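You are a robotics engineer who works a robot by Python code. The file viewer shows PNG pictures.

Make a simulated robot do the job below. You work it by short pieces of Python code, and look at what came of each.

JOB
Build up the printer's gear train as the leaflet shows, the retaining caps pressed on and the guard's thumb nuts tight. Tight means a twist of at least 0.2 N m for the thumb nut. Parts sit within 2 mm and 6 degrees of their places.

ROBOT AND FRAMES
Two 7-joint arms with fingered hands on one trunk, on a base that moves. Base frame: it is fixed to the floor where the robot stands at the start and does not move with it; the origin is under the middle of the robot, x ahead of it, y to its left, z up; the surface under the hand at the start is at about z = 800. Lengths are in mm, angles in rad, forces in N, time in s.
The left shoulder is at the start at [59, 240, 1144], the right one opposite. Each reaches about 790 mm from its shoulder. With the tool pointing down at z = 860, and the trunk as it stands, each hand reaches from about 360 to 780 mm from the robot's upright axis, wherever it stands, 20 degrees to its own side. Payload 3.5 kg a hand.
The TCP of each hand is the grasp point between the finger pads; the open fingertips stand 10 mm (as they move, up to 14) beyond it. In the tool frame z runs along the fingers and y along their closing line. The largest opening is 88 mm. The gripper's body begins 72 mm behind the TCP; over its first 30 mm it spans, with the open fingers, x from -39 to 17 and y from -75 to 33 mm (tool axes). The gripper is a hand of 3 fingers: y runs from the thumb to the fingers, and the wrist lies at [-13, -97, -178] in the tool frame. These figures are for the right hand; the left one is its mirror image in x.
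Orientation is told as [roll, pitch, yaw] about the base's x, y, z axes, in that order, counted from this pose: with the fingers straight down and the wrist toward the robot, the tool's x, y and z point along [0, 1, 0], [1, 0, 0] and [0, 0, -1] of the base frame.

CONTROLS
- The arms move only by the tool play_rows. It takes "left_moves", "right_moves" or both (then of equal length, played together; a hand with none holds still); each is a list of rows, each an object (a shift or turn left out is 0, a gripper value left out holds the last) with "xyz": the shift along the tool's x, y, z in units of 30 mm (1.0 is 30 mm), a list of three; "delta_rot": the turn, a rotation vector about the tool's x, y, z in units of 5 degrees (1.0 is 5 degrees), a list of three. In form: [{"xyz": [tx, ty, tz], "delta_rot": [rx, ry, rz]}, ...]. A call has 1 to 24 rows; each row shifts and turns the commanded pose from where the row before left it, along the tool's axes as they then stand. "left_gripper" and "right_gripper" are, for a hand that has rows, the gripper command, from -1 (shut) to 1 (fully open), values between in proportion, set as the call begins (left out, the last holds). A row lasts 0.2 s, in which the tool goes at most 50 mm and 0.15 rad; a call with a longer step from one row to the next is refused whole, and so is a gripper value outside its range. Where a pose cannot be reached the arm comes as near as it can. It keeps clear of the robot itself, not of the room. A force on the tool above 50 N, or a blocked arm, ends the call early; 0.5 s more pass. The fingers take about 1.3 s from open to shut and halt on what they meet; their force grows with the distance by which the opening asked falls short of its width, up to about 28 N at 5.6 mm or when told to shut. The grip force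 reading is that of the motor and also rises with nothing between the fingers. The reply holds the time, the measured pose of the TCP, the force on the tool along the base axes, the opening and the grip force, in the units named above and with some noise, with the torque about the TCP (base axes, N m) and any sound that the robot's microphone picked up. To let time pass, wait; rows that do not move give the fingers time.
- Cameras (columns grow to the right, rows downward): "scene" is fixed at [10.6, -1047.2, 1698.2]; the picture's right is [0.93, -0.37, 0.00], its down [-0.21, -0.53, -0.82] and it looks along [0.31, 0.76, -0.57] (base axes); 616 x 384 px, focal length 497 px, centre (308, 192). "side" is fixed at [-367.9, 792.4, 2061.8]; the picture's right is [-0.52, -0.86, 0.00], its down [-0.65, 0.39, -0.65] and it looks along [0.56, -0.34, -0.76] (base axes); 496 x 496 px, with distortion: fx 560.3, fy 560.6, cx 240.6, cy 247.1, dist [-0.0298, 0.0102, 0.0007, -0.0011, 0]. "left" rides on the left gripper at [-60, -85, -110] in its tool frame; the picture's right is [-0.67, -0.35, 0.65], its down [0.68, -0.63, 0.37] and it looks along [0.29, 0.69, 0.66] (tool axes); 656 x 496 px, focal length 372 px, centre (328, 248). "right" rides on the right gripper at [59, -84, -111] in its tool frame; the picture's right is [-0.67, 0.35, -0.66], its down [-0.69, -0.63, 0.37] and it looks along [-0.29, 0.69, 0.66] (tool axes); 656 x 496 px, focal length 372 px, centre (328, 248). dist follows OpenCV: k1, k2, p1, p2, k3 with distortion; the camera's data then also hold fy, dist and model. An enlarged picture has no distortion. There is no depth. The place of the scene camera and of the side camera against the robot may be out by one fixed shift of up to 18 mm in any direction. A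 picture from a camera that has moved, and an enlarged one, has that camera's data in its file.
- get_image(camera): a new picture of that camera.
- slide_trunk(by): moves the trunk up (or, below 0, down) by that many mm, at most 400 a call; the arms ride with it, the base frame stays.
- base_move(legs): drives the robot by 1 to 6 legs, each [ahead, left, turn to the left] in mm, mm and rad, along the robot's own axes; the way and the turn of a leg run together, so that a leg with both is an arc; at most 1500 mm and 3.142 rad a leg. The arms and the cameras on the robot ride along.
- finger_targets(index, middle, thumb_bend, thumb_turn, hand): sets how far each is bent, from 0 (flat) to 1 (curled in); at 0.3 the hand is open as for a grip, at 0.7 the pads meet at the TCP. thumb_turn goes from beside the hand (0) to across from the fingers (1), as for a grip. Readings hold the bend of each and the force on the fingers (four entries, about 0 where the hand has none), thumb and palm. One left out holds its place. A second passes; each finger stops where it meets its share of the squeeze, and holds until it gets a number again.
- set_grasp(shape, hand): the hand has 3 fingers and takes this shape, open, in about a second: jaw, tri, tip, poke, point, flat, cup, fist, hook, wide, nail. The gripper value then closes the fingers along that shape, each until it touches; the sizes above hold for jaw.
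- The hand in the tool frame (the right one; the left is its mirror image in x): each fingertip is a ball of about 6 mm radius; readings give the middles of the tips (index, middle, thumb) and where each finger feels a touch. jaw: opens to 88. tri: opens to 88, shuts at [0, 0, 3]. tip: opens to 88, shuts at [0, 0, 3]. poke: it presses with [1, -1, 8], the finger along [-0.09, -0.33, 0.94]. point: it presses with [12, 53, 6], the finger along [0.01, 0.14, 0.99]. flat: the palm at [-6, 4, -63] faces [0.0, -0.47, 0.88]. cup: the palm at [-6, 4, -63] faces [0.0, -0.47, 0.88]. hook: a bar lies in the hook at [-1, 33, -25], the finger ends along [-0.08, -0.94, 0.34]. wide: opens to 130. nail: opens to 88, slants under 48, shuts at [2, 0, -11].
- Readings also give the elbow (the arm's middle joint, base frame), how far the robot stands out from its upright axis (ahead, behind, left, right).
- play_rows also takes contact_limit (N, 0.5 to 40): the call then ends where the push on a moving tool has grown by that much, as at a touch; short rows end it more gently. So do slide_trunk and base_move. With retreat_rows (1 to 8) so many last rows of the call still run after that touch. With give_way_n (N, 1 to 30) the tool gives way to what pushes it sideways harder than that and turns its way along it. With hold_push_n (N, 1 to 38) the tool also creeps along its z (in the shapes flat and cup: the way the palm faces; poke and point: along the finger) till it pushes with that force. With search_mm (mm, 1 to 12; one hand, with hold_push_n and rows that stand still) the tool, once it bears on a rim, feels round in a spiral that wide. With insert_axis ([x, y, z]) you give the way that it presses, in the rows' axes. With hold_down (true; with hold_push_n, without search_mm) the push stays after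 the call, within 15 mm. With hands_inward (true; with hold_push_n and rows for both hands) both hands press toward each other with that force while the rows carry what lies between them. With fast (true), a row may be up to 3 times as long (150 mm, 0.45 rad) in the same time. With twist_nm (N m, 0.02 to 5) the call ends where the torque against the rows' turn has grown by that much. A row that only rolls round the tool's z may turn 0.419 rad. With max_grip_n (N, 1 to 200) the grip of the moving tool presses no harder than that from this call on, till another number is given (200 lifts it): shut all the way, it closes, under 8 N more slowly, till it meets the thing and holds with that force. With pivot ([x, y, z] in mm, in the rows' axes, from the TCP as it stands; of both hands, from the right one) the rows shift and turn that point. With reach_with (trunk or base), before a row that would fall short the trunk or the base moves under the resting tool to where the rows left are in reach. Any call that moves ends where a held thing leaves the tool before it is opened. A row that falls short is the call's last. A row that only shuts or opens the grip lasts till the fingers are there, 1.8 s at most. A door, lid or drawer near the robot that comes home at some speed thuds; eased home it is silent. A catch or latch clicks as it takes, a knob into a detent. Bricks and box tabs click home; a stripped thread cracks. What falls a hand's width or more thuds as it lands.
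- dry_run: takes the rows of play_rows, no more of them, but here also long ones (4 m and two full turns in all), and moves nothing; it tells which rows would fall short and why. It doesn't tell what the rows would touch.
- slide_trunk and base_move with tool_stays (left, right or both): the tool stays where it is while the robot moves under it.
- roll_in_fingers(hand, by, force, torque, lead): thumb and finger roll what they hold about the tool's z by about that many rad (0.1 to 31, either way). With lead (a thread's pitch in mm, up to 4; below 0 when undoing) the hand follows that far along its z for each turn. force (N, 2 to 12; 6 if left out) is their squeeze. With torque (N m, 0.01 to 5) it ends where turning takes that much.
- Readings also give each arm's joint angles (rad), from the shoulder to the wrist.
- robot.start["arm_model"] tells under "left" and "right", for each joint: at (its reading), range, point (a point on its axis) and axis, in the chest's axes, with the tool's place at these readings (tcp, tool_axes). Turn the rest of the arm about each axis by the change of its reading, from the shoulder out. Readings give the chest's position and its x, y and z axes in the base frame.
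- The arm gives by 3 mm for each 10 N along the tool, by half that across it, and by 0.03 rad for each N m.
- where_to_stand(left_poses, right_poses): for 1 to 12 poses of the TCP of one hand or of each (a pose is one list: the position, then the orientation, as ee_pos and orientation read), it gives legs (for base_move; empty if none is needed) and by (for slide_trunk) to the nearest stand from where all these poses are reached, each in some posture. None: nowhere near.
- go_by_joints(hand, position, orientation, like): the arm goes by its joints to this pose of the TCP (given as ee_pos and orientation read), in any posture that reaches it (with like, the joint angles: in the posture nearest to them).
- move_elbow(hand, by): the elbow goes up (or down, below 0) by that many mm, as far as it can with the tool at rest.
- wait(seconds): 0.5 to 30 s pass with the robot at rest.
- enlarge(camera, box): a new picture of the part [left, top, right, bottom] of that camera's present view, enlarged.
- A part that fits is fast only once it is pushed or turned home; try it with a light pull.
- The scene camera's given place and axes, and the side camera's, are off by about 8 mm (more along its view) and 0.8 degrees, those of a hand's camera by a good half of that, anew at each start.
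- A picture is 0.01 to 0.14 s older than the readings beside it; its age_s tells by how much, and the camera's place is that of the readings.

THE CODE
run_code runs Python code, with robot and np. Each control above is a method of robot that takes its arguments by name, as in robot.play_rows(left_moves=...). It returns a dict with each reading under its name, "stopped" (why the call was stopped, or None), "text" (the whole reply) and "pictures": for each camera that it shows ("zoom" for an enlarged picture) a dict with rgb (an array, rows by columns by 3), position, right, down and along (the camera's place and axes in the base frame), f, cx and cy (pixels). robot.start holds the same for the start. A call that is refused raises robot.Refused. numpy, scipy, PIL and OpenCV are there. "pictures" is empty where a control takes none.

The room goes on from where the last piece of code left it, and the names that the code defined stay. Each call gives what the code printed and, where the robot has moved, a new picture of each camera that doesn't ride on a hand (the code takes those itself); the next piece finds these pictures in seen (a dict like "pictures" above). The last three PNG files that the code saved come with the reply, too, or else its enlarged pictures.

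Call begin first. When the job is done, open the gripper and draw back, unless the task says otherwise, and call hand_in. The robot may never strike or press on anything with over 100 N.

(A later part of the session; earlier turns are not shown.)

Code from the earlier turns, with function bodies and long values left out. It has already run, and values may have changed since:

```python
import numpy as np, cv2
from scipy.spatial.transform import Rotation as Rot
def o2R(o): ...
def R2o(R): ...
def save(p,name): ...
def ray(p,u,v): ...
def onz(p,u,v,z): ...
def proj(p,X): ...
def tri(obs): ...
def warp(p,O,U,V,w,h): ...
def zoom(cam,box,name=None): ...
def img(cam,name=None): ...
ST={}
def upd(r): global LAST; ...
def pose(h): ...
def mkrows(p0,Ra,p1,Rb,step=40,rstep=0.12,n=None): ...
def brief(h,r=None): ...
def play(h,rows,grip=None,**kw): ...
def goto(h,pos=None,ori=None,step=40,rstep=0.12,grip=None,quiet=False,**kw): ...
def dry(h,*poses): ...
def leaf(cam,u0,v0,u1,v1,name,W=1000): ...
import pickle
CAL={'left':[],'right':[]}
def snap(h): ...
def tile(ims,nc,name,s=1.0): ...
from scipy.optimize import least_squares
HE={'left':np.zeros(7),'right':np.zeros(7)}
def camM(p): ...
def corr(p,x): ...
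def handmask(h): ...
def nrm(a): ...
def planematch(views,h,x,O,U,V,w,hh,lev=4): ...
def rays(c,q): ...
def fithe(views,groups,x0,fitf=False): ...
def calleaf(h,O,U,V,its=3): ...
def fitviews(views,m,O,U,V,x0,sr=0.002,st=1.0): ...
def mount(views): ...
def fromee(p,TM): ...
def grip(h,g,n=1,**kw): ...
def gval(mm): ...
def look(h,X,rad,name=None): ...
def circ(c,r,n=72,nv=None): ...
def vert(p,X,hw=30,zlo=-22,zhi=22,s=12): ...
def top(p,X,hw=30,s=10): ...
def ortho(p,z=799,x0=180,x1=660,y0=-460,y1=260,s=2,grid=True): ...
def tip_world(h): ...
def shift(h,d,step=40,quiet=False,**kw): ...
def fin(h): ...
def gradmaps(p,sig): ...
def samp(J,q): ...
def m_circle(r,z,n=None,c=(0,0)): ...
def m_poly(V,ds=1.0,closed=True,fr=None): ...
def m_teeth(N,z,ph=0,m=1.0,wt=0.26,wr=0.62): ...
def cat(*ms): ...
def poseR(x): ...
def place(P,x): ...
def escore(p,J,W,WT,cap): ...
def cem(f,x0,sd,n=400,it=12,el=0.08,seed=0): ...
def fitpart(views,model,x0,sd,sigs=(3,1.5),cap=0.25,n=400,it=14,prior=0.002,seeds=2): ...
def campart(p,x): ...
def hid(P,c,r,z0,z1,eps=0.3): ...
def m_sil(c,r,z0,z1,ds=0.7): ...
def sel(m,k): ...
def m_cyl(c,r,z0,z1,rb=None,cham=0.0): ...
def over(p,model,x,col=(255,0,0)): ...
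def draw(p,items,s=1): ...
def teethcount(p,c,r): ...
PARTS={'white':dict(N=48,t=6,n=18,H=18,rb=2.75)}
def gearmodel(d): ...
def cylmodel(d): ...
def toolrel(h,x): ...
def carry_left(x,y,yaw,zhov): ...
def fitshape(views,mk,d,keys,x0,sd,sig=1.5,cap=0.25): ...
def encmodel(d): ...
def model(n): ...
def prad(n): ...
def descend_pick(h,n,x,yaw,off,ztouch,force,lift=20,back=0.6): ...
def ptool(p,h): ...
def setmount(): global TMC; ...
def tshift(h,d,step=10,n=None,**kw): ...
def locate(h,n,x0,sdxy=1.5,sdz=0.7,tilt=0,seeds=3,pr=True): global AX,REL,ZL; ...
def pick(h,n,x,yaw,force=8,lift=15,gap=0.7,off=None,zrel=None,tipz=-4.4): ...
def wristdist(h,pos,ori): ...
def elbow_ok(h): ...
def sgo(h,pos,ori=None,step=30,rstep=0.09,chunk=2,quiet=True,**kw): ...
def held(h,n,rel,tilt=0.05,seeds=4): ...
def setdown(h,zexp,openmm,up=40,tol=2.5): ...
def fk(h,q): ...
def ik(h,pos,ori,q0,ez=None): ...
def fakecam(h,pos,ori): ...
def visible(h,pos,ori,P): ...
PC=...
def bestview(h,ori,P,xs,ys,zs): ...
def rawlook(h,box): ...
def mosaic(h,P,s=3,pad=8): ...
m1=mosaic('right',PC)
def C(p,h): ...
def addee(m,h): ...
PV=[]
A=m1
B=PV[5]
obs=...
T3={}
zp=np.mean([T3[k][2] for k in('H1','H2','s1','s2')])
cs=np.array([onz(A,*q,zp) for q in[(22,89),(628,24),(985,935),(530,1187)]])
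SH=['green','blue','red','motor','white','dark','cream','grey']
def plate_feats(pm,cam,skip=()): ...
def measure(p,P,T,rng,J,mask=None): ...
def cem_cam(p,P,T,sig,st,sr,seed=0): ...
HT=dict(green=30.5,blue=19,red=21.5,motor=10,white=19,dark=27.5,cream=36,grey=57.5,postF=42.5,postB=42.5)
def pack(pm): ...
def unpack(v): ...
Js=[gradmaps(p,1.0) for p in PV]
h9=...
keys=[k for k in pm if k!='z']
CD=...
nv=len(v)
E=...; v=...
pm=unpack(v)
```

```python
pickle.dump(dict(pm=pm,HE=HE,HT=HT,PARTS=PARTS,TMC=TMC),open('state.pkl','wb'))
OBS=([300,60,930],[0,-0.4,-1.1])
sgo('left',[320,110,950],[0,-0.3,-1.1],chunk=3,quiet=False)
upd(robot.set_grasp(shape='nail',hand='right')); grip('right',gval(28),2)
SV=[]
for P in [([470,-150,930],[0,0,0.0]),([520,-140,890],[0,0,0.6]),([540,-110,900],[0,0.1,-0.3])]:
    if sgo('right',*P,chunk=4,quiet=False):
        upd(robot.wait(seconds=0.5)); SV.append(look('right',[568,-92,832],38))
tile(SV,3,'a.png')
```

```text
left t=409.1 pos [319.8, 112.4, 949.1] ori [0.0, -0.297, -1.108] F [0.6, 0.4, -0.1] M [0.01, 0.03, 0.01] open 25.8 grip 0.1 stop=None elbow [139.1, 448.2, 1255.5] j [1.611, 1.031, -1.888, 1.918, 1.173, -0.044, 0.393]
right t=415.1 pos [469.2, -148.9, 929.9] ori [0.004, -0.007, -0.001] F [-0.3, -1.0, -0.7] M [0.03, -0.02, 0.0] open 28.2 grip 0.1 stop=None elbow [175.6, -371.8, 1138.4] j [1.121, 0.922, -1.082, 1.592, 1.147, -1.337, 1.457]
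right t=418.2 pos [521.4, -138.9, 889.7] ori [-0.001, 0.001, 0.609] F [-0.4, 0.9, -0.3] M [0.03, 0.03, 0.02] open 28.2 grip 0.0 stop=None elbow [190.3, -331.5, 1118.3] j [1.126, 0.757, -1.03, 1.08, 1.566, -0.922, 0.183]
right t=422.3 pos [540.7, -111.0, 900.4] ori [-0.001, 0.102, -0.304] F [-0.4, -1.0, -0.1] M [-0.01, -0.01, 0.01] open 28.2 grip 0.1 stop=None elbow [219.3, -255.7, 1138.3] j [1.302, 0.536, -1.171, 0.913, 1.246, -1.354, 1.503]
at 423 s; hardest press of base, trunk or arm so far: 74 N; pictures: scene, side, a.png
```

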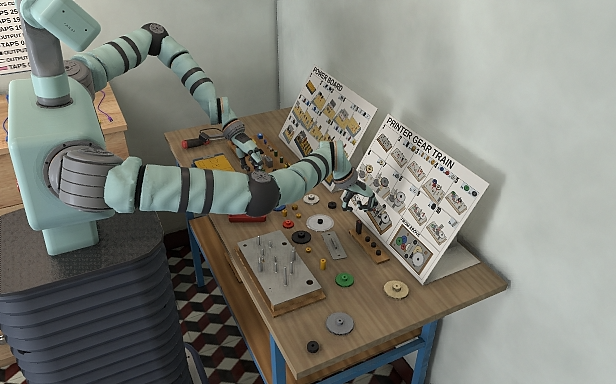

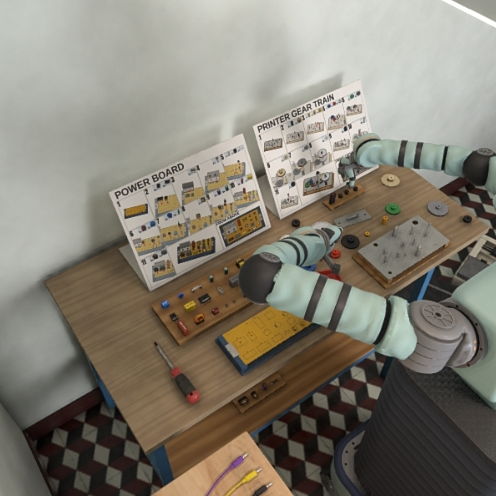

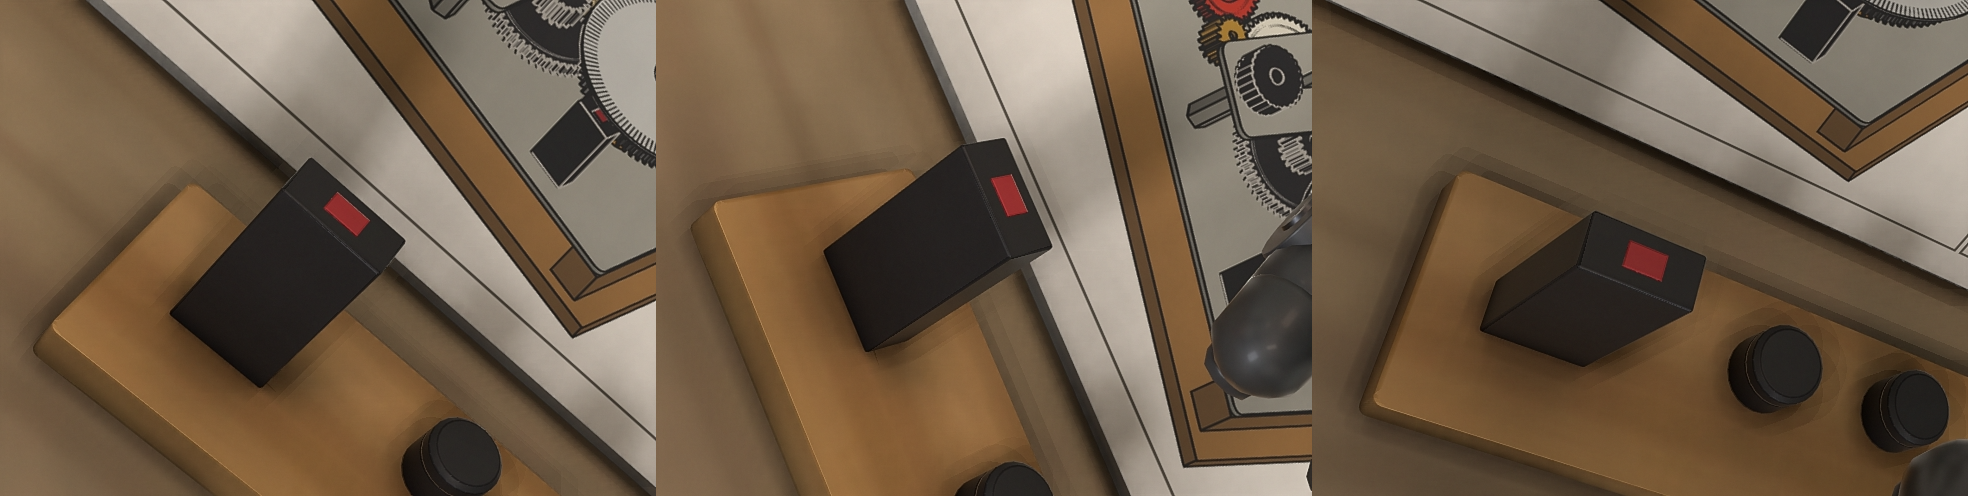

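```python
cn=dict(FL=[(283,189),(306,147),(267,266)],FR=[(378,273),(356,259),(381,313)],BL=[(311,158),(349,138),(283,211)],BR=[(405,240),(396,248),(394,257)],bFL=[(170,313),(168,251),(168,329)],bFR=[(261,387),(211,351),(272,366)],win=[(347,214),(353,195),(334,260)])
Q={}
for k,v in cn.items(): Q[k],e=tri([(p,*q) for p,q in zip(SV,v)]); print(k,Q[k].round(2),e)
c=np.mean([Q[k] for k in('FL','FR','BL','BR')],0); print(c,np.linalg.norm(Q['FL']-Q['FR']),np.linalg.norm(Q['FL']-Q['BL']),np.arctan2(*(Q['FR']-Q['FL'])[[0,1]]*[1,-1]))
a=top(SV[2],c,14,20)
# leaflet: finished view's sensor
z=look('right',[640,-112,865],22)
tile([a,z],2,'a.png')
```

```text
FL [555.58 -80.68 847.43] [0.87, 0.29, 1.14]
FR [556.54 -98.18 847.73] [0.67, 0.58, 1.23]
BL [563.92 -79.93 847.52] [0.9, 0.43, 1.18]
BR [565.37 -97.46 847.3 ] [0.89, 0.36, 1.19]
bFL [555.7  -80.51 808.82] [0.94, 0.41, 1.27]
bFR [556.81 -98.06 809.22] [0.99, 0.49, 1.33]
win [560.38 -88.99 847.97] [0.95, 0.3, 1.12]
[560.35389097 -89.06429994 847.49350007] 17.526882837752108 8.37151470708982 0.05433427017953848
at 423 s; hardest press of base, trunk or arm so far: 74 N; pictures: a.png
```

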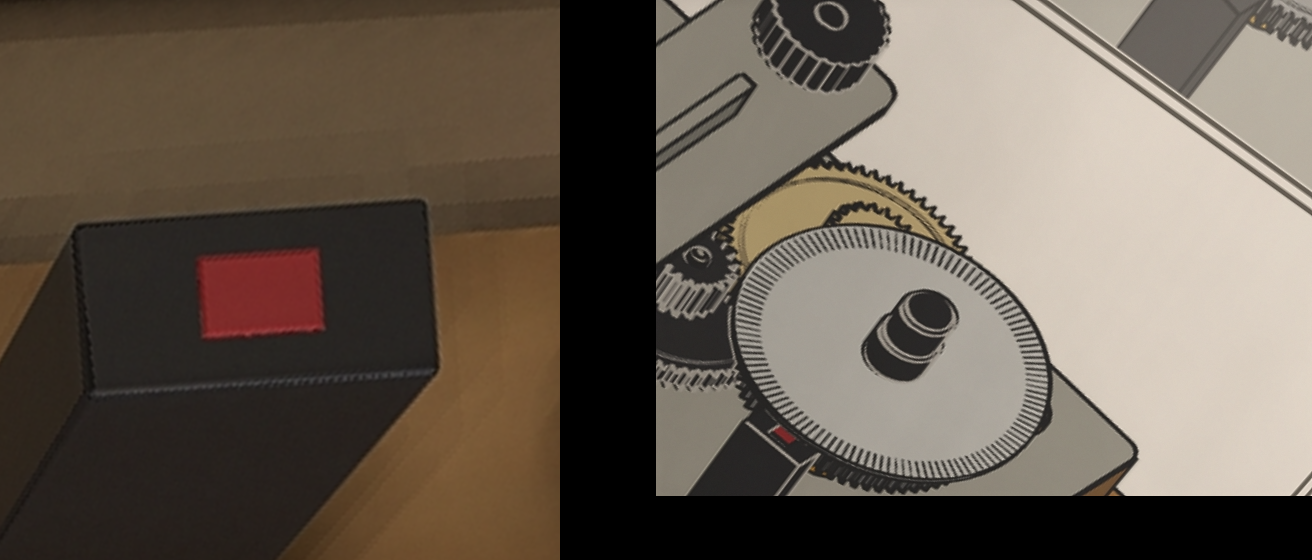

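```python
def m_box(c,a,b,z0,z1,ds=0.8,ins=0.5):
    "visible edges of a box, half sizes a (x) and b (y), seen from c"
    fv={(0,1):c[0]>a,(0,-1):c[0]<-a,(1,1):c[1]>b,(1,-1):c[1]<-b,(2,1):c[2]>z1,(2,-1):c[2]<z0}
    lim=[{1:a,-1:-a},{1:b,-1:-b},{1:z1,-1:z0}]; o=[]
    for k in range(3):
        i,j=[m for m in range(3) if m!=k]
        for si in(1,-1):
            for sj in(1,-1):
                if fv[(i,si)] or fv[(j,sj)]:
                    A=np.zeros(3);A[i]=lim[i][si];A[j]=lim[j][sj];B=A.copy();A[k]=lim[k][-1]+ins;B[k]=lim[k][1]-ins
                    o.append(m_poly([A,B],ds,False))
    return cat(*o)
def sensormodel(d):
    def f(p,x):
        c=campart(p,x); H=d['H']
        return cat(m_box(c,d['a'],d['b'],0,H),m_poly([(2,3,H+.4),(2,-3,H+.4),(-2,-3,H+.4),(-2,3,H+.4)],0.6))
    return f
PARTS['sensor']=dict(a=4.4,b=8.9,H=39,r=16,box=1)
_model=model
def model(n):
    d=PARTS[n]
    return sensormodel(d) if 'box' in d else gearmodel(d) if 'N' in d else encmodel(d) if 'R' in d else cylmodel(d)
for p in SV:
    x,s=fitpart([p],model('sensor'),[560.4,-89,808.6,0,0,0.06],[1,1,0.3,0,0,0.02]); 
    x,dd,s=fitshape([p],sensormodel,PARTS['sensor'],['a','b','H'],x,[.3,.3,0,0,0,0.005]); print(x.round(3),dd,s)
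xs=x.copy()
upd(robot.set_grasp(shape='tri',hand='right')); grip('right',gval(26),3); print(fin('right'))
print(dry('right',([560,-89,875],[0,0,0.06]),([560,-89,843],[0,0,0.06])))
sgo('right',[560.4,-89,872],[0,0,0.06],chunk=4,quiet=False)
z=look('right',[560.4,-89,835],35); x,s=fitpart([z],model('sensor'),xs,[1,1,0.3,0,0,0.02]); p,R=ptool(z,'right'); print(x,s,R.T@(x[:3]-p))
tp=p+np.array(ST['right_fingertips'])@R.T
save(draw(z,[(place(model('sensor')(z,x)[0],x),(255,0,0)),(tp,(0,255,0))]),'a.png')
```

```text
[561.49  -89.737 808.485   0.      0.      0.074] {'a': 4.67, 'b': 8.92, 'H': 38.48, 'r': 16.0, 'box': 1.0} 0.9088370069087175
[560.994 -88.865 808.563   0.      0.      0.094] {'a': 4.31, 'b': 8.92, 'H': 38.85, 'r': 16.0, 'box': 1.0} 0.8710428310862847
[559.554 -87.88  808.192   0.      0.      0.072] {'a': 4.11, 'b': 8.94, 'H': 39.38, 'r': 16.0, 'box': 1.0} 0.8141466107292008
tips [[7.1, 18.1, 3.0], [-7.2, 19.2, 2.9], [0.4, -17.7, 1.6]] f [0.1, 0.1, 0.1, 0.0, 0.0, 0.0] touch None
every row is in reach
right fingertips at the last pose, as now bent (base frame): [[576.0, -81.0, 840.0], [578.0, -95.0, 840.0], [541.0, -90.0, 841.0]]
right t=428.2 pos [559.7, -88.2, 871.5] ori [-0.002, -0.001, 0.057] F [-0.9, 0.2, 0.5] M [-0.01, 0.01, -0.02] open 26.5 grip 0.0 stop=None elbow [213.7, -243.9, 1119.6] j [1.258, 0.483, -1.178, 0.805, 1.145, -0.977, 1.028]
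[561.90161401 -88.64633273 808.20637136   0.           0.           0.05344805] 0.7388460610851437 [ 0.06445713  0.32123404 63.91270865]
at 428 s; hardest press of base, trunk or arm so far: 74 N; pictures: scene, side, a.png
```

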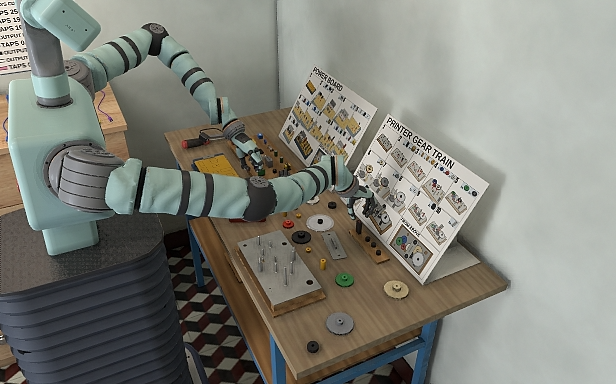

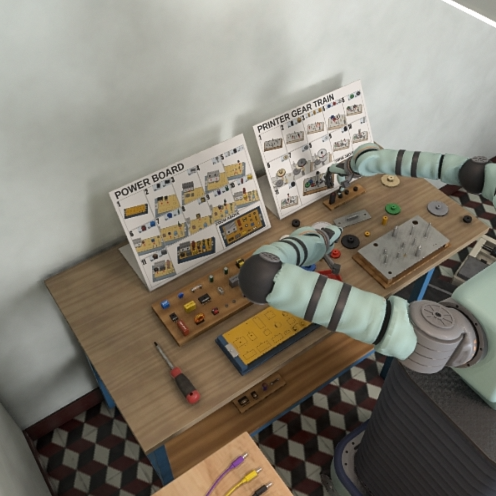

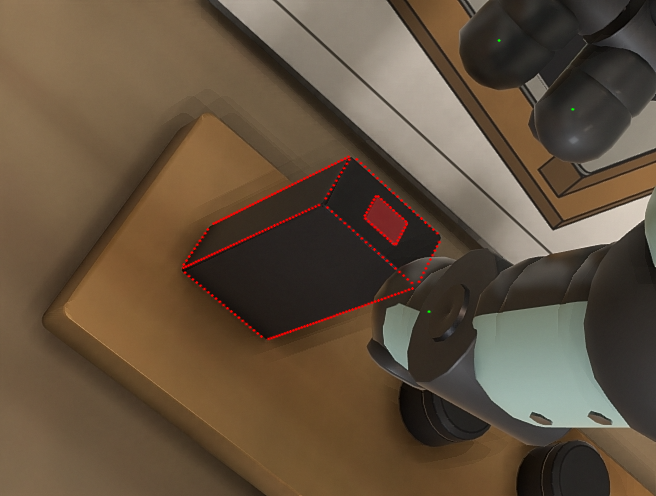

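```python
def tipcal(h,opens,idx,dirs,r=6.2):
    out=[];ims=[]
    for mm in opens:
        grip(h,gval(mm),3); tips=np.array(ST[h+'_fingertips']); p0,R0_=pose(h)
        z=look(h,p0+R0_@tips[idx].mean(0),30); p,R=ptool(z,h); J=gradmaps(z,1.5); it=[]
        for k,dd in zip(idx,dirs):
            c=p+R@tips[k]; v=c-z['position']; v/=np.linalg.norm(v); a=R@np.array(dd,float); a-=v*(a@v); a/=np.linalg.norm(a); b=np.cross(v,a)
            t=np.linspace(-1.7,1.7,50); P=np.cos(t)[:,None]*a+np.sin(t)[:,None]*b; T=-np.sin(t)[:,None]*a+np.cos(t)[:,None]*b
            f=lambda X: escore(z,J,c+X[:,0,None,None]*a+X[:,1,None,None]*b+X[:,2,None,None]*P,np.broadcast_to(T,(len(X),50,3)),0.3).mean(1)
            X,s=cem(f,[0,0,r],[0.9,0.9,0.0001],n=300,it=8); d=R.T@(X[0]*a+X[1]*b); out.append(np.r_[d,s,k]); it.append((c+X[0]*a+X[1]*b+X[2]*P,(255,0,0)))
        ims.append(draw(z,it))
    return np.array(out),ims
tshift('right',[-20,0,50],step=25)
o,ims=tipcal('right',[16,20,24,28,32,36,40,44],[0,1],[(0,-0.3,1),(0,-0.3,1)])
print(o.round(2)); print(o[:,:3].mean(0),o[:,:3].std(0)); tile(ims[::2],2,'a.png',0.8)
```

```text
[[-1.62 -0.24 -0.47  0.72  0.  ]
 [-1.2  -0.03 -0.66  0.73  1.  ]
 [-0.61 -0.16 -0.12  0.6   0.  ]
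 [-1.61 -1.37  0.41  0.67  1.  ]
 [-1.21 -0.04 -0.5   0.61  0.  ]
 [-1.35 -0.56 -0.22  0.62  1.  ]
 [-1.14 -0.04 -0.46  0.64  0.  ]
 [-1.66 -0.47 -0.48  0.71  1.  ]
 [-1.24  0.73 -1.26  0.57  0.  ]
 [-2.25 -0.69 -0.58  0.65  1.  ]
 [-0.23  1.1  -1.2   0.78  0.  ]
 [-1.51 -0.48 -0.37  0.61  1.  ]
 [-0.73  0.24 -0.57  0.83  0.  ]
 [-1.86  0.03 -1.07  0.68  1.  ]
 [-0.59  0.21 -0.48  0.81  0.  ]
 [-1.69 -0.11 -0.84  0.77  1.  ]]
[-1.28164143 -0.11793046 -0.55431117] [0.51501647 0.55166032 0.400159  ]
at 437 s; hardest press of base, trunk or arm so far: 74 N; pictures: scene, side, a.png
```

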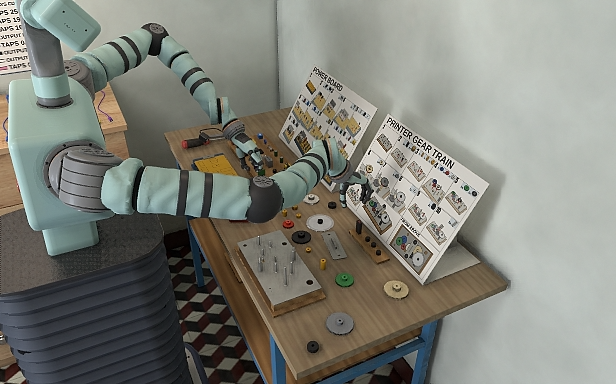

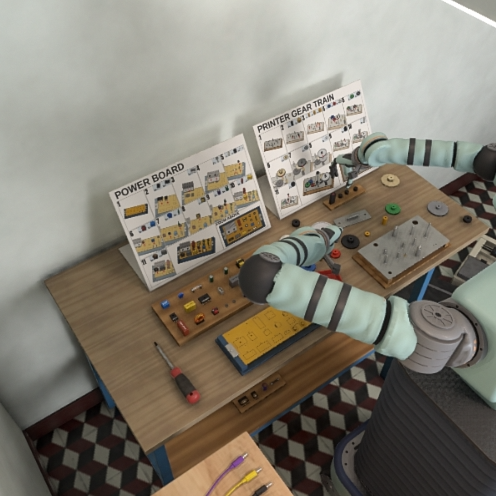

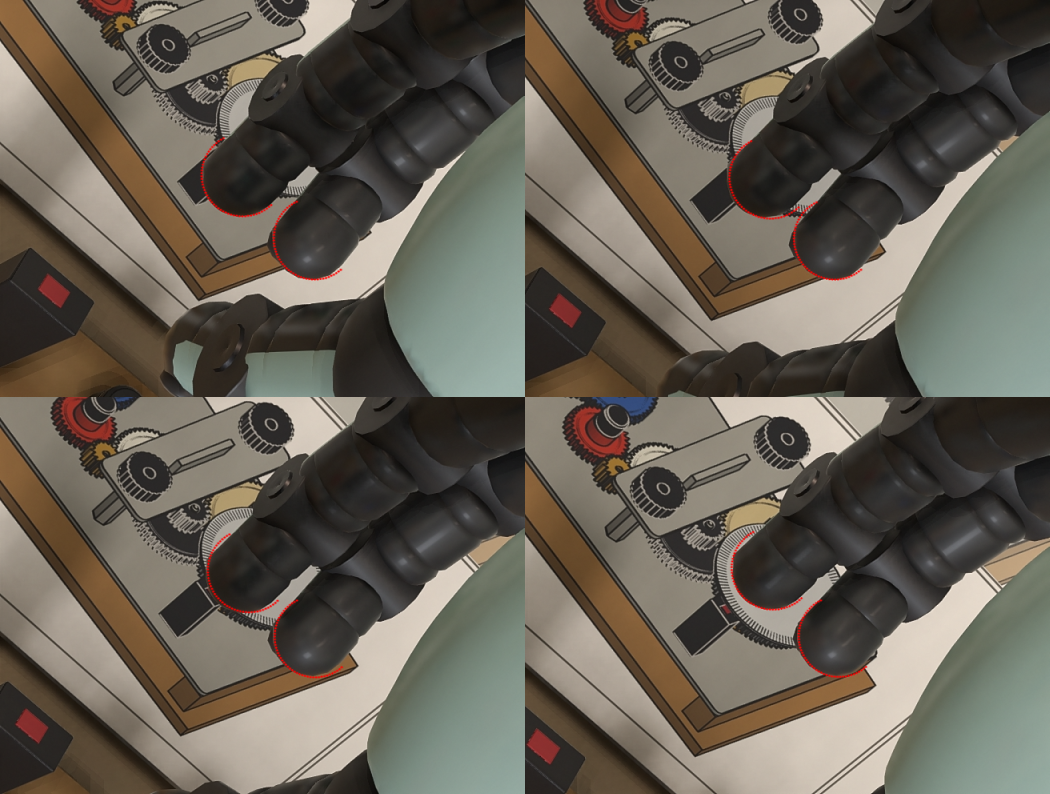

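```python
HE['right']=HE['right'].copy(); HE['right'][3:6]+=mount(CAL['right'])[1].T@o[:,:3].mean(0)*-1; setmount(); print(TMC['right'][0])
grip('right',gval(24),3)
def locate(h,n,x0,sdxy=1.5,sdz=0.7,tilt=0,seeds=3,pr=True,rad=None):
    global REL,AX,ZL,SC
    x0=np.array(x0,float); x0=np.r_[x0,np.zeros(6-len(x0))]; d=PARTS[n]
    z=look(h,x0[:3]+[0,0,d['H']*0.45],rad or max(prad(n)+7,18)); ZL=z
    x,s=fitpart([z],model(n),x0,[sdxy,sdxy,sdz,tilt,tilt,(2.0/d['N'] if 'N' in d else 0.03 if 'box' in d else 0)],seeds=seeds,sigs=(4,2,1.2),it=10)
    p,R=ptool(z,h); REL=R.T@(x[:3]-p); AX=R.T@poseR(x)[0][:,2]; SC=s
    if pr: print(n,x[:3].round(2),x[3:].round(3),'score %.2f'%s,'in tool',REL.round(2),AX[:2].round(3))
    return x,over(z,model(n),x)
PARTS['sensor']['r']=22
sgo('right',[560.6,-89,866],[0,0,0.066],chunk=4)
x,a=locate('right','sensor',xs,1.5,0.5)
for zr in (42,35.5,35.5):
    e=REL-[0,0,zr]
    if np.abs(e).max()<0.4: break
    r=tshift('right',pose('right')[1]@e,step=4,contact_limit=3)
    if r['stopped']: print(brief('right')); break
    x,a=locate('right','sensor',x,1,0.5)
print(brief('right'))
save(a,'a.png')
```

```text
[  57.59009868  -89.57512634 -107.5230393 ]
sensor [560.84 -88.15 807.98] [0.    0.    0.057] score 0.72 in tool [ 2.04  0.44 60.06] [0.007 0.002]
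sensor [560.27 -87.46 807.73] [0.    0.    0.062] score 0.65 in tool [-0.21 -1.06 41.03] [0.005 0.003]
sensor [560.23 -86.58 807.62] [0.    0.    0.057] score 0.65 in tool [-0.42 -0.07 35.55] [0.004 0.004]
sensor [560.13 -86.52 807.65] [0.   0.   0.05] score 0.65 in tool [-0.36 -0.09 35.46] [0.004 0.003]
right t=442.3 pos [560.2, -87.2, 841.9] ori [0.005, -0.004, 0.065] F [-0.3, -0.8, -0.2] M [-0.02, 0.02, 0.0] open 23.9 grip 0.1 stop=None
at 442 s; hardest press of base, trunk or arm so far: 74 N; pictures: scene, side, a.png
```

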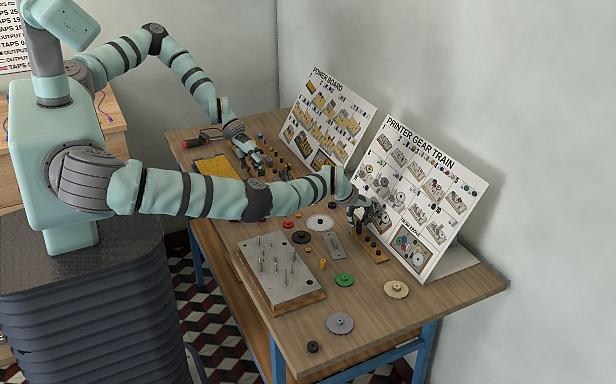

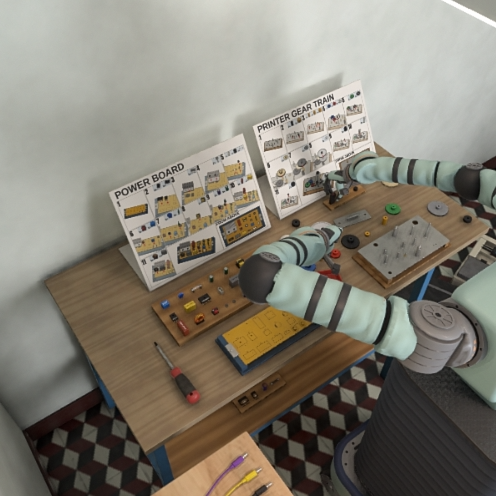

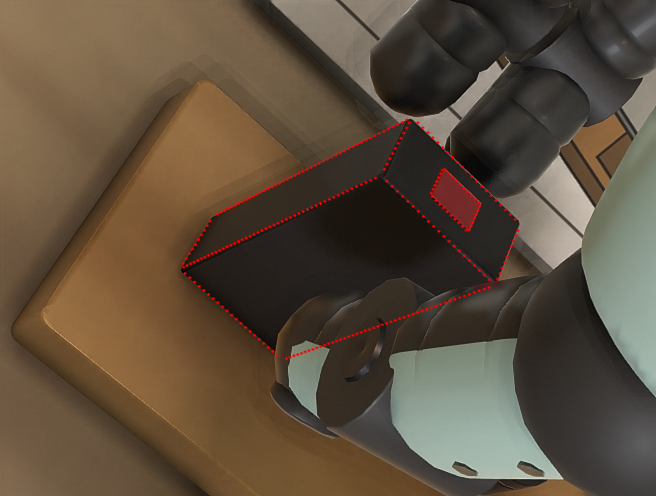

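```python
grip('right',-1,8,max_grip_n=10); print(brief('right'),fin('right'))
for i in range(4):
    r=tshift('right',[0,0,3.5],step=1.75,contact_limit=8); print(brief('right')[:170])
    if r['stopped']: break
print(fin('right'))
x[2]+=14
x,a=locate('right','sensor',x,1,0.7,0.04,rad=33); tile([a,ZL],2,'a.png')
```

```text
right t=444.7 pos [560.6, -87.6, 841.5] ori [0.005, -0.004, 0.065] F [0.2, -0.3, 0.0] M [0.02, -0.01, -0.01] open 4.9 grip 10.4 stop=None tips [[7.0, 9.3, 3.5], [-7.9, 6.7, 4.5], [0.5, -8.5, 1.8]] f [4.4, 5.4, 0.0, 0.0, 9.7, 0.0] touch [[8.1, 4.1, 3.4], [-7.8, 3.1, 4.5], [-0.7, -5.1, 2.3]]
right t=445.5 pos [559.0, -85.9, 845.2] ori [0.005, -0.004, 0.065] F [0.9, -1.2, 0.1] M [0.02, -0.02, -0.03] open 4.8 grip 10.3 stop=None
right t=446.2 pos [559.5, -86.4, 848.9] ori [0.005, -0.004, 0.065] F [0.0, -0.1, -0.4] M [-0.01, 0.02, 0.02] open 3.8 grip 9.3 stop=None
right t=446.9 pos [560.9, -87.3, 852.4] ori [0.005, -0.004, 0.065] F [0.3, 0.8, 0.0] M [0.01, 0.0, -0.01] open 3.8 grip 9.9 stop=None
right t=447.6 pos [559.9, -87.3, 857.0] ori [0.005, -0.004, 0.065] F [0.9, -0.4, -0.4] M [0.01, 0.0, 0.01] open 3.8 grip 10.1 stop=None
tips [[6.6, 7.4, 2.9], [-7.9, 6.7, 4.5], [-0.1, -8.5, 3.1]] f [4.1, 5.2, 0.0, 0.0, 9.3, 0.0] touch [[9.1, 5.2, 3.3], [-8.3, 3.4, 4.7], [-1.2, -4.8, 3.3]]
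sensor [559.99 -88.69 821.25] [-0.006 -0.027 -0.051] score 0.49 in tool [-0.99 -0.63 35.05] [ 0.013 -0.022]
at 448 s; hardest press of base, trunk or arm so far: 74 N; pictures: scene, side, a.png
```

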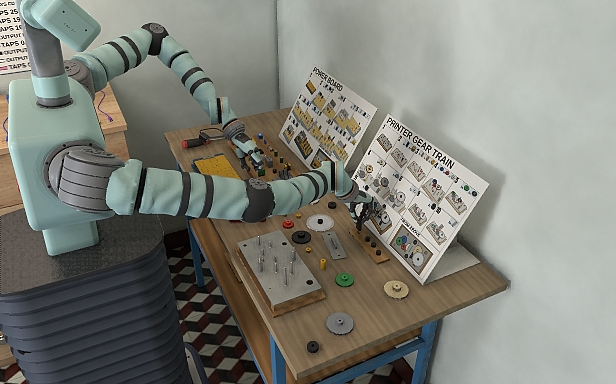

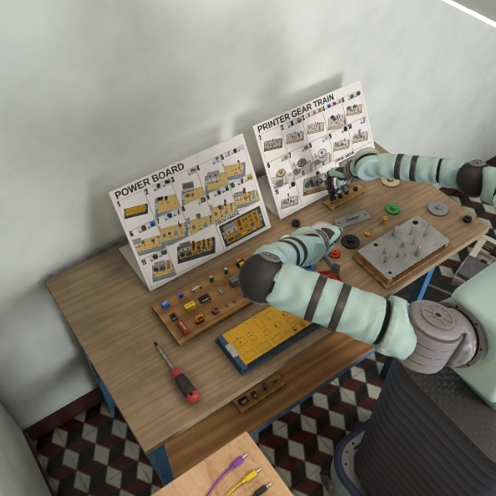

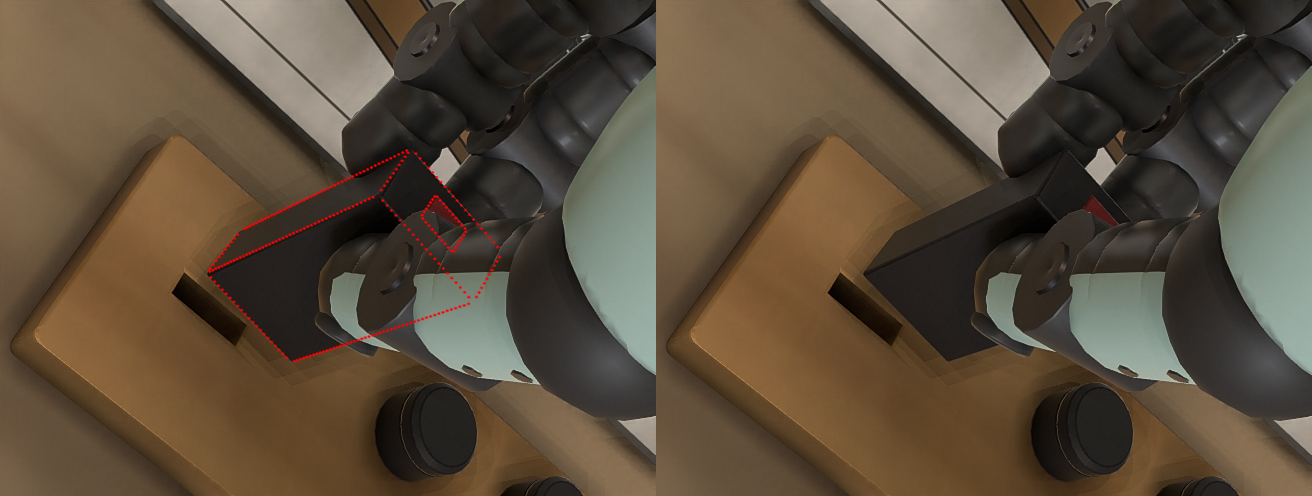

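```python
h10=r'''
SKIP=set()
def localize(h,s=2,pts=None):
    m=mosaic(h,PC if pts is None else pts,s=s)
    P,T=plate_feats(pm,m['position'],SKIP); q=proj(m,P); H,W=m['rgb'].shape[:2]
    k=(q[:,0]>4)&(q[:,1]>4)&(q[:,0]<W-5)&(q[:,1]<H-5)&((P-m['position'])@m['along']>30)
    if h in MASK:
        f=dict(m); f['f']=m['f']/s; f['cx']=327.5; f['cy']=247.5; u=proj(f,P)
        k&=MASK[h][np.clip(u[:,1],0,495).astype(int),np.clip(u[:,0],0,655).astype(int)]>0
    P,T=P[k],T[k]
    c=[cem_cam(m,P,T,sg,1.1,0.002,seed=i) for i,sg in enumerate((2.5,2.5,1.5))]
    J=gradmaps(m,0.9); out=[]
    for e,_ in c:
        for rng in(3,2,1.5):
            q,n,w=measure(corr(m,e),P,T,rng,J)
            f=lambda x: np.r_[((proj(corr(m,x),P)-q)*n).sum(1)*w/0.4,x/np.r_[[0.003]*3,[1.2]*3]]
            e=least_squares(f,e,loss='cauchy',x_scale=[1e-3]*3+[1]*3,max_nfev=10).x
        out.append((escore(corr(m,e),J,P,T,0.25).mean(),e))
    sc,e=max(out,key=lambda t:t[0])
    LOCIM[h]=(corr(m,e),P); return e,sc,len(P)
LOCIM={}; EC={}
MASK={}
mk=np.ones((496,656),'uint8'); cv2.fillPoly(mk,[np.array([(656,205),(560,160),(460,150),(380,180),(310,250),(300,300),(255,350),(270,440),(350,450),(420,400),(520,335),(600,440),(656,496)])],0)
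MASK['right']=mk; MASK['left']=mk[:,::-1].copy()
def both(n,x0,sdxy=1.5,sdz=1.0,tilt=0.04,hands=('right','left'),rad=None,reloc=True,seeds=3,extra=None,sdr=None):
    global REL,AX,ZZ,SC
    x0=np.array(x0,float); d=PARTS[n]; ZZ=[]; msg=''
    for h in hands:
        if reloc or h=='right' or h not in EC:
            e,sc,k=localize(h); EC[h]=e; msg+=' %s %.2f/%d'%(h[0],sc,k)
        ZZ.append(corr(look(h,x0[:3]+[0,0,d['H']*0.35],rad or max(prad(n)+8,20)),EC[h]))
    if sdr is None: sdr=(2.0/d['N'] if 'N' in d else 0.03 if ('box' in d or 'guard' in d) else 0)
    x,s=fitpart(ZZ,model(n),x0,[sdxy,sdxy,sdz,tilt,tilt,sdr],seeds=seeds,sigs=(4,2,1.2),it=10)
    p,R=ptool(ZZ[0],hands[0]); REL=R.T@(x[:3]-p); AX=R.T@poseR(x)[0][:,2]; SC=s
    print(n,x[:3].round(2),x[3:].round(3),'score %.2f'%s,'in tool',REL.round(2),'loc'+msg)
    ims=[draw(z,[(place(model(n)(z,x)[0],x),(255,0,0))]+([(extra,(0,255,0))] if extra is not None else [])) for z in ZZ]
    return x,ims
def shaftpts(k):
    x,y=pm[k][:2]; return np.r_[circ([x,y,830+HT[k]],1.2,10),np.array([[x,y,830+z] for z in np.arange(0,HT[k],2.)])]
def correct(h,x,dpos,rot=(0,0,0),step=5,**kw):
    "turn the held part by rot (base axes) about its origin, and shift it by dpos"
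    p0,R=pose(h); Q=Rot.from_rotvec(np.array(rot,float)).as_matrix(); o=p0+R@REL
    p1=o+Q@(p0-o)+np.asarray(dpos,float)
    rows=mkrows(p0,R,p1,Q@R,step,0.04); r=play(h,rows,**kw)
    x=x.copy(); x[:3]+=dpos; x[3:6]+=rot
    if r['stopped']: print('STOPPED',brief(h))
    return x
'''
open('h10.py','w').write(h10); exec(h10)
SM=(pm['s1']+pm['s2'])/2; SY=np.arctan2(pm['s2'][0]-pm['s1'][0],pm['s1'][1]-pm['s2'][1]); print(SM,SY)
ok=sgo('right',[545,-95,900],None,chunk=4) and sgo('right',[400,-230,945],[0,0,0.19],chunk=4,quiet=False) and sgo('right',[SM[0]+0.4,SM[1]+1,945],[0,0,0.19],chunk=3,quiet=False)
print(fin('right'))
ok=ok and sgo('left',[300,20,905],[0,-0.4,-1.05],chunk=3,quiet=False)
ok=ok and sgo('right',[SM[0]+0.4,SM[1]+1,885],[0,0,0.19],chunk=6,step=10,quiet=False,contact_limit=4)
if ok:
    p,R=pose('right'); holes=np.r_[circ([*pm['s1'],830],1.7,16),circ([*pm['s2'],830],1.7,16)]
    x,ims=both('sensor',np.r_[p+R@[-1,-0.6,35],0,0,0.074],rad=33,extra=holes); tile(ims,2,'a.png')
    tile([draw(m,[(P,(255,0,0))]) for m,P in LOCIM.values()],2,'b.png')
```

```text
[ 250.98131486 -227.5181735 ] 0.0739500259360474
right t=451.4 pos [398.9, -228.8, 945.3] ori [0.001, 0.01, 0.187] F [0.7, -0.1, -0.5] M [0.0, -0.01, 0.0] open 3.5 grip 9.8 stop=None elbow [106.8, -455.1, 1192.3] j [1.049, 1.319, -1.141, 1.904, 1.232, -1.058, 1.21]
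right t=453.3 pos [252.1, -226.9, 943.1] ori [-0.005, -0.005, 0.193] F [0.6, 0.8, -0.5] M [0.01, 0.0, 0.01] open 3.5 grip 9.8 stop=None elbow [29.6, -497.8, 1223.2] j [0.813, 1.604, -1.103, 2.471, 0.937, -1.136, 1.621]
tips [[6.1, 7.1, 2.9], [-7.9, 6.7, 4.5], [-1.1, -8.9, 3.3]] f [3.9, 5.2, 0.1, 0.0, 9.1, 0.0] touch [[5.8, 4.5, 2.8], [-7.7, 3.8, 3.8], [-0.9, -5.4, 3.1]]
left t=455.4 pos [301.8, 19.6, 904.8] ori [0.001, -0.406, -1.05] F [-0.5, -0.1, 0.1] M [-0.02, -0.01, 0.04] open 25.8 grip 0.1 stop=None elbow [120.8, 423.6, 1086.5] j [1.026, 0.771, -1.292, 1.897, 0.745, -0.487, 0.681]
right t=458.1 pos [250.8, -227.7, 885.2] ori [-0.003, -0.003, 0.193] F [-1.1, 0.3, -0.2] M [0.01, 0.0, 0.0] open 4.2 grip 10.2 stop=None elbow [35.0, -492.6, 1180.8] j [0.686, 1.487, -1.145, 2.377, 0.73, -1.107, 1.649]
sensor [ 249.91 -230.    851.47] [0.009 0.026 0.179] score 0.62 in tool [-0.21 -2.54 34.19] loc r 0.57/615 l 0.63/882
at 458 s; hardest press of base, trunk or arm so far: 74 N; pictures: scene, side, a.png, b.png
```

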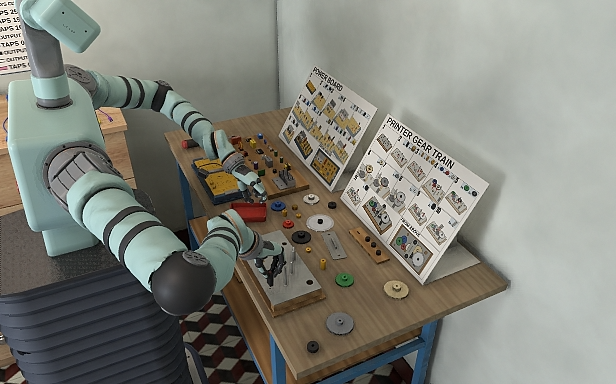

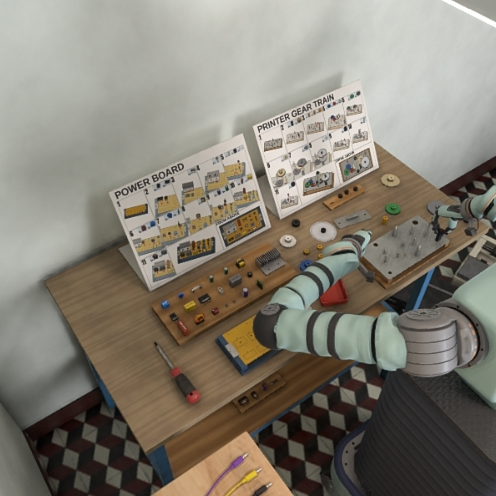

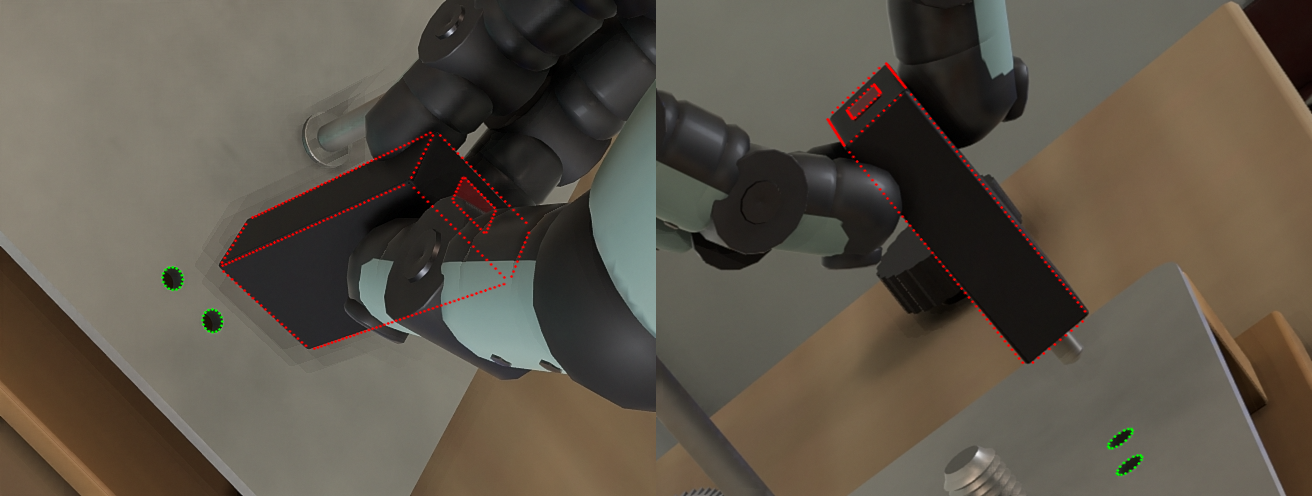

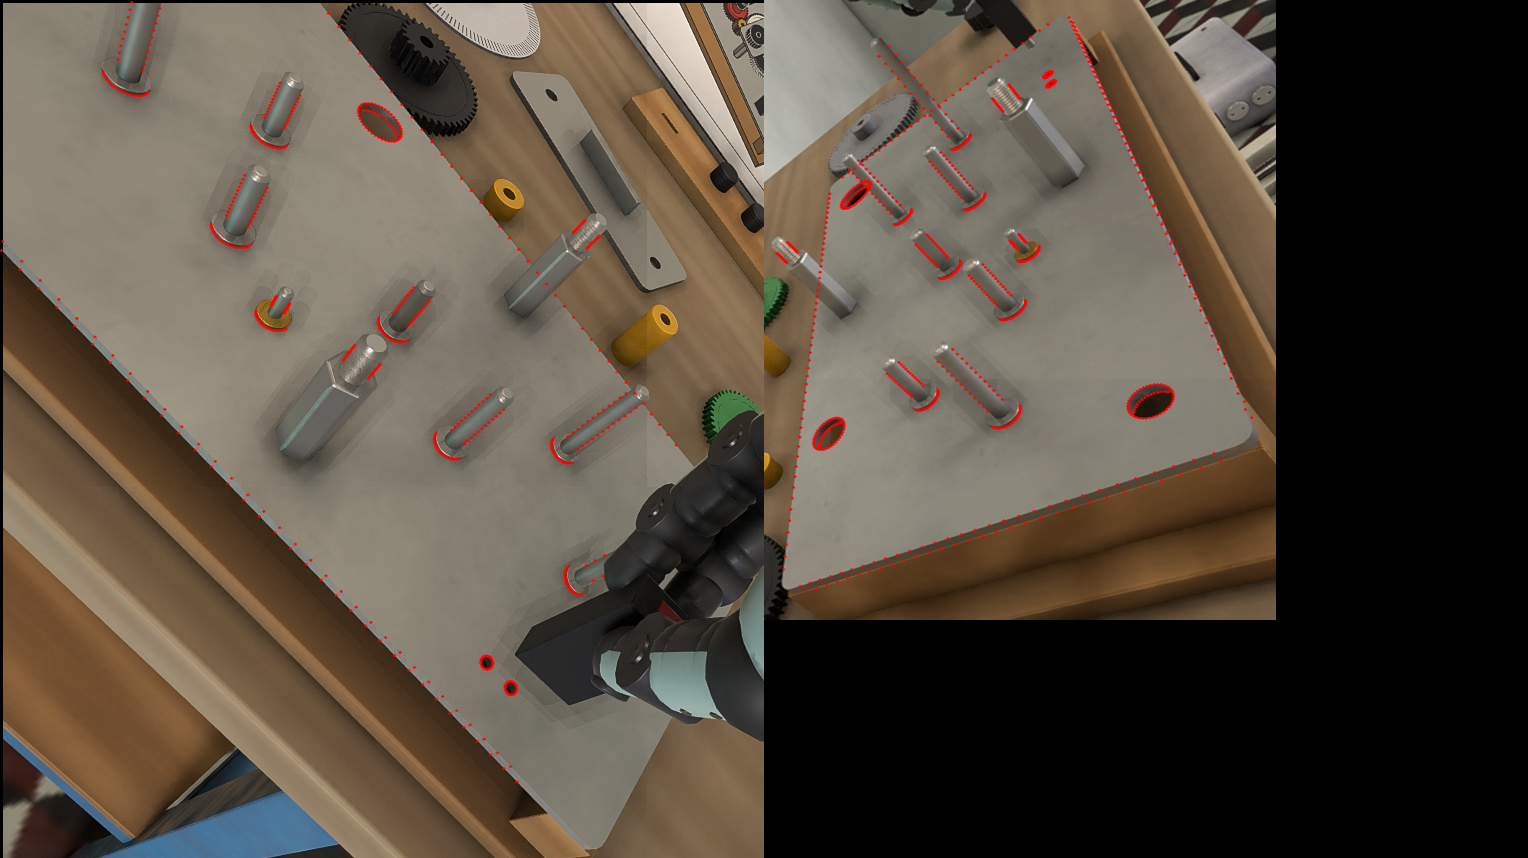

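```python
def pins(x): return place(np.r_[circ([0,4.5,-6],1.5,12),circ([0,-4.5,-6],1.5,12)],x)
for zt in (842,839.5):
    x=correct('right',x,np.r_[SM,zt]-x[:3],[-x[3],-x[4],SY-x[5]])
    x,ims=both('sensor',x,1,0.7,0.02,rad=30,extra=holes)
print(x[:2]-SM,x[5]-SY,fin('right'))
ims[1]=draw(ZZ[1],[(pins(x),(255,255,0)),(holes,(0,255,0)),(place(model('sensor')(ZZ[1],x)[0],x),(255,0,0))])
tile(ims,2,'a.png')
```

```text
sensor [ 251.26 -226.79  842.82] [0.009 0.008 0.07 ] score 0.59 in tool [-0.06 -2.9  34.15] loc r 0.59/570 l 0.63/882
sensor [ 249.84 -227.06  839.44] [-0.002  0.01   0.075] score 0.59 in tool [ 0.01 -3.23 33.95] loc r 0.59/558 l 0.62/882
[-1.14104278  0.46032956] 0.000742298799450633 tips [[6.0, 8.6, 3.2], [-6.6, 7.1, 3.7], [-1.1, -8.8, 2.5]] f [3.6, 5.9, 0.1, 0.0, 9.4, 0.0] touch [[7.4, 3.5, 2.9], [-6.8, 3.7, 4.0], [-0.3, -4.9, 1.8]]
at 460 s; hardest press of base, trunk or arm so far: 74 N; pictures: scene, side, a.png
```

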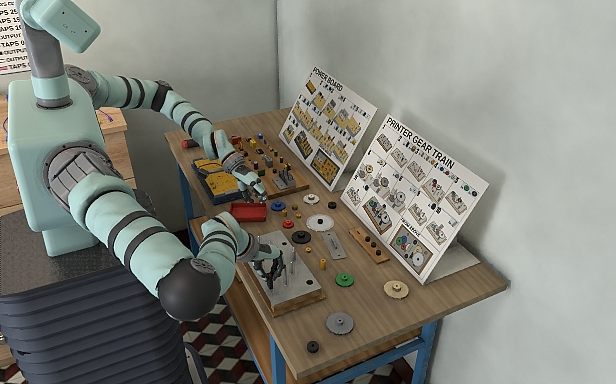

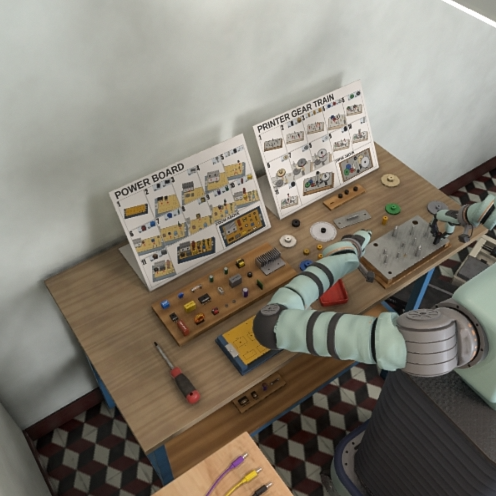

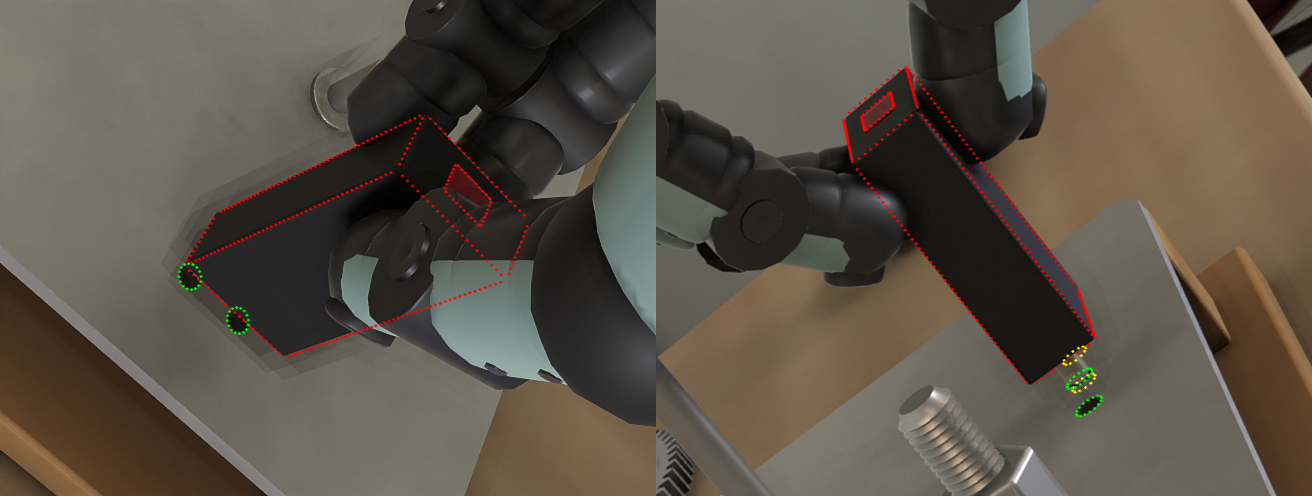

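```python
for i in range(4):
    d=np.r_[SM,837.5]-x[:3]
    if np.hypot(*d[:2])<0.25 and abs(d[2])<0.7: break
    x=correct('right',x,d)
    x,ims=both('sensor',x,0.7,0.5,0.015,rad=26,extra=holes,reloc=False,seeds=2); print(d.round(2),(x[:2]-SM).round(2))
ims[1]=draw(ZZ[1],[(pins(x),(255,255,0))]); tile(ims,2,'a.png')
```

```text
sensor [ 251.5  -227.57  837.22] [-0.    -0.004  0.056] score 0.57 in tool [ 0.29 -2.91 33.98] loc r 0.58/555
[ 1.14 -0.46 -1.94] [ 0.52 -0.05]
sensor [ 251.45 -227.36  837.14] [ 0.006 -0.006  0.043] score 0.57 in tool [ 0.42 -2.73 34.2 ] loc r 0.55/556
[-0.52  0.05  0.28] [0.47 0.16]
sensor [ 250.12 -227.03  837.8 ] [ 0.008 -0.006  0.045] score 0.58 in tool [ 0.41 -2.71 34.16] loc r 0.55/556
[-0.47 -0.16  0.36] [-0.86  0.49]
sensor [ 251.04 -227.81  837.18] [ 0.006 -0.005  0.044] score 0.57 in tool [ 0.35 -2.73 34.14] loc r 0.56/555
[ 0.86 -0.49 -0.3 ] [ 0.06 -0.3 ]
at 462 s; hardest press of base, trunk or arm so far: 74 N; pictures: scene, side, a.png
```

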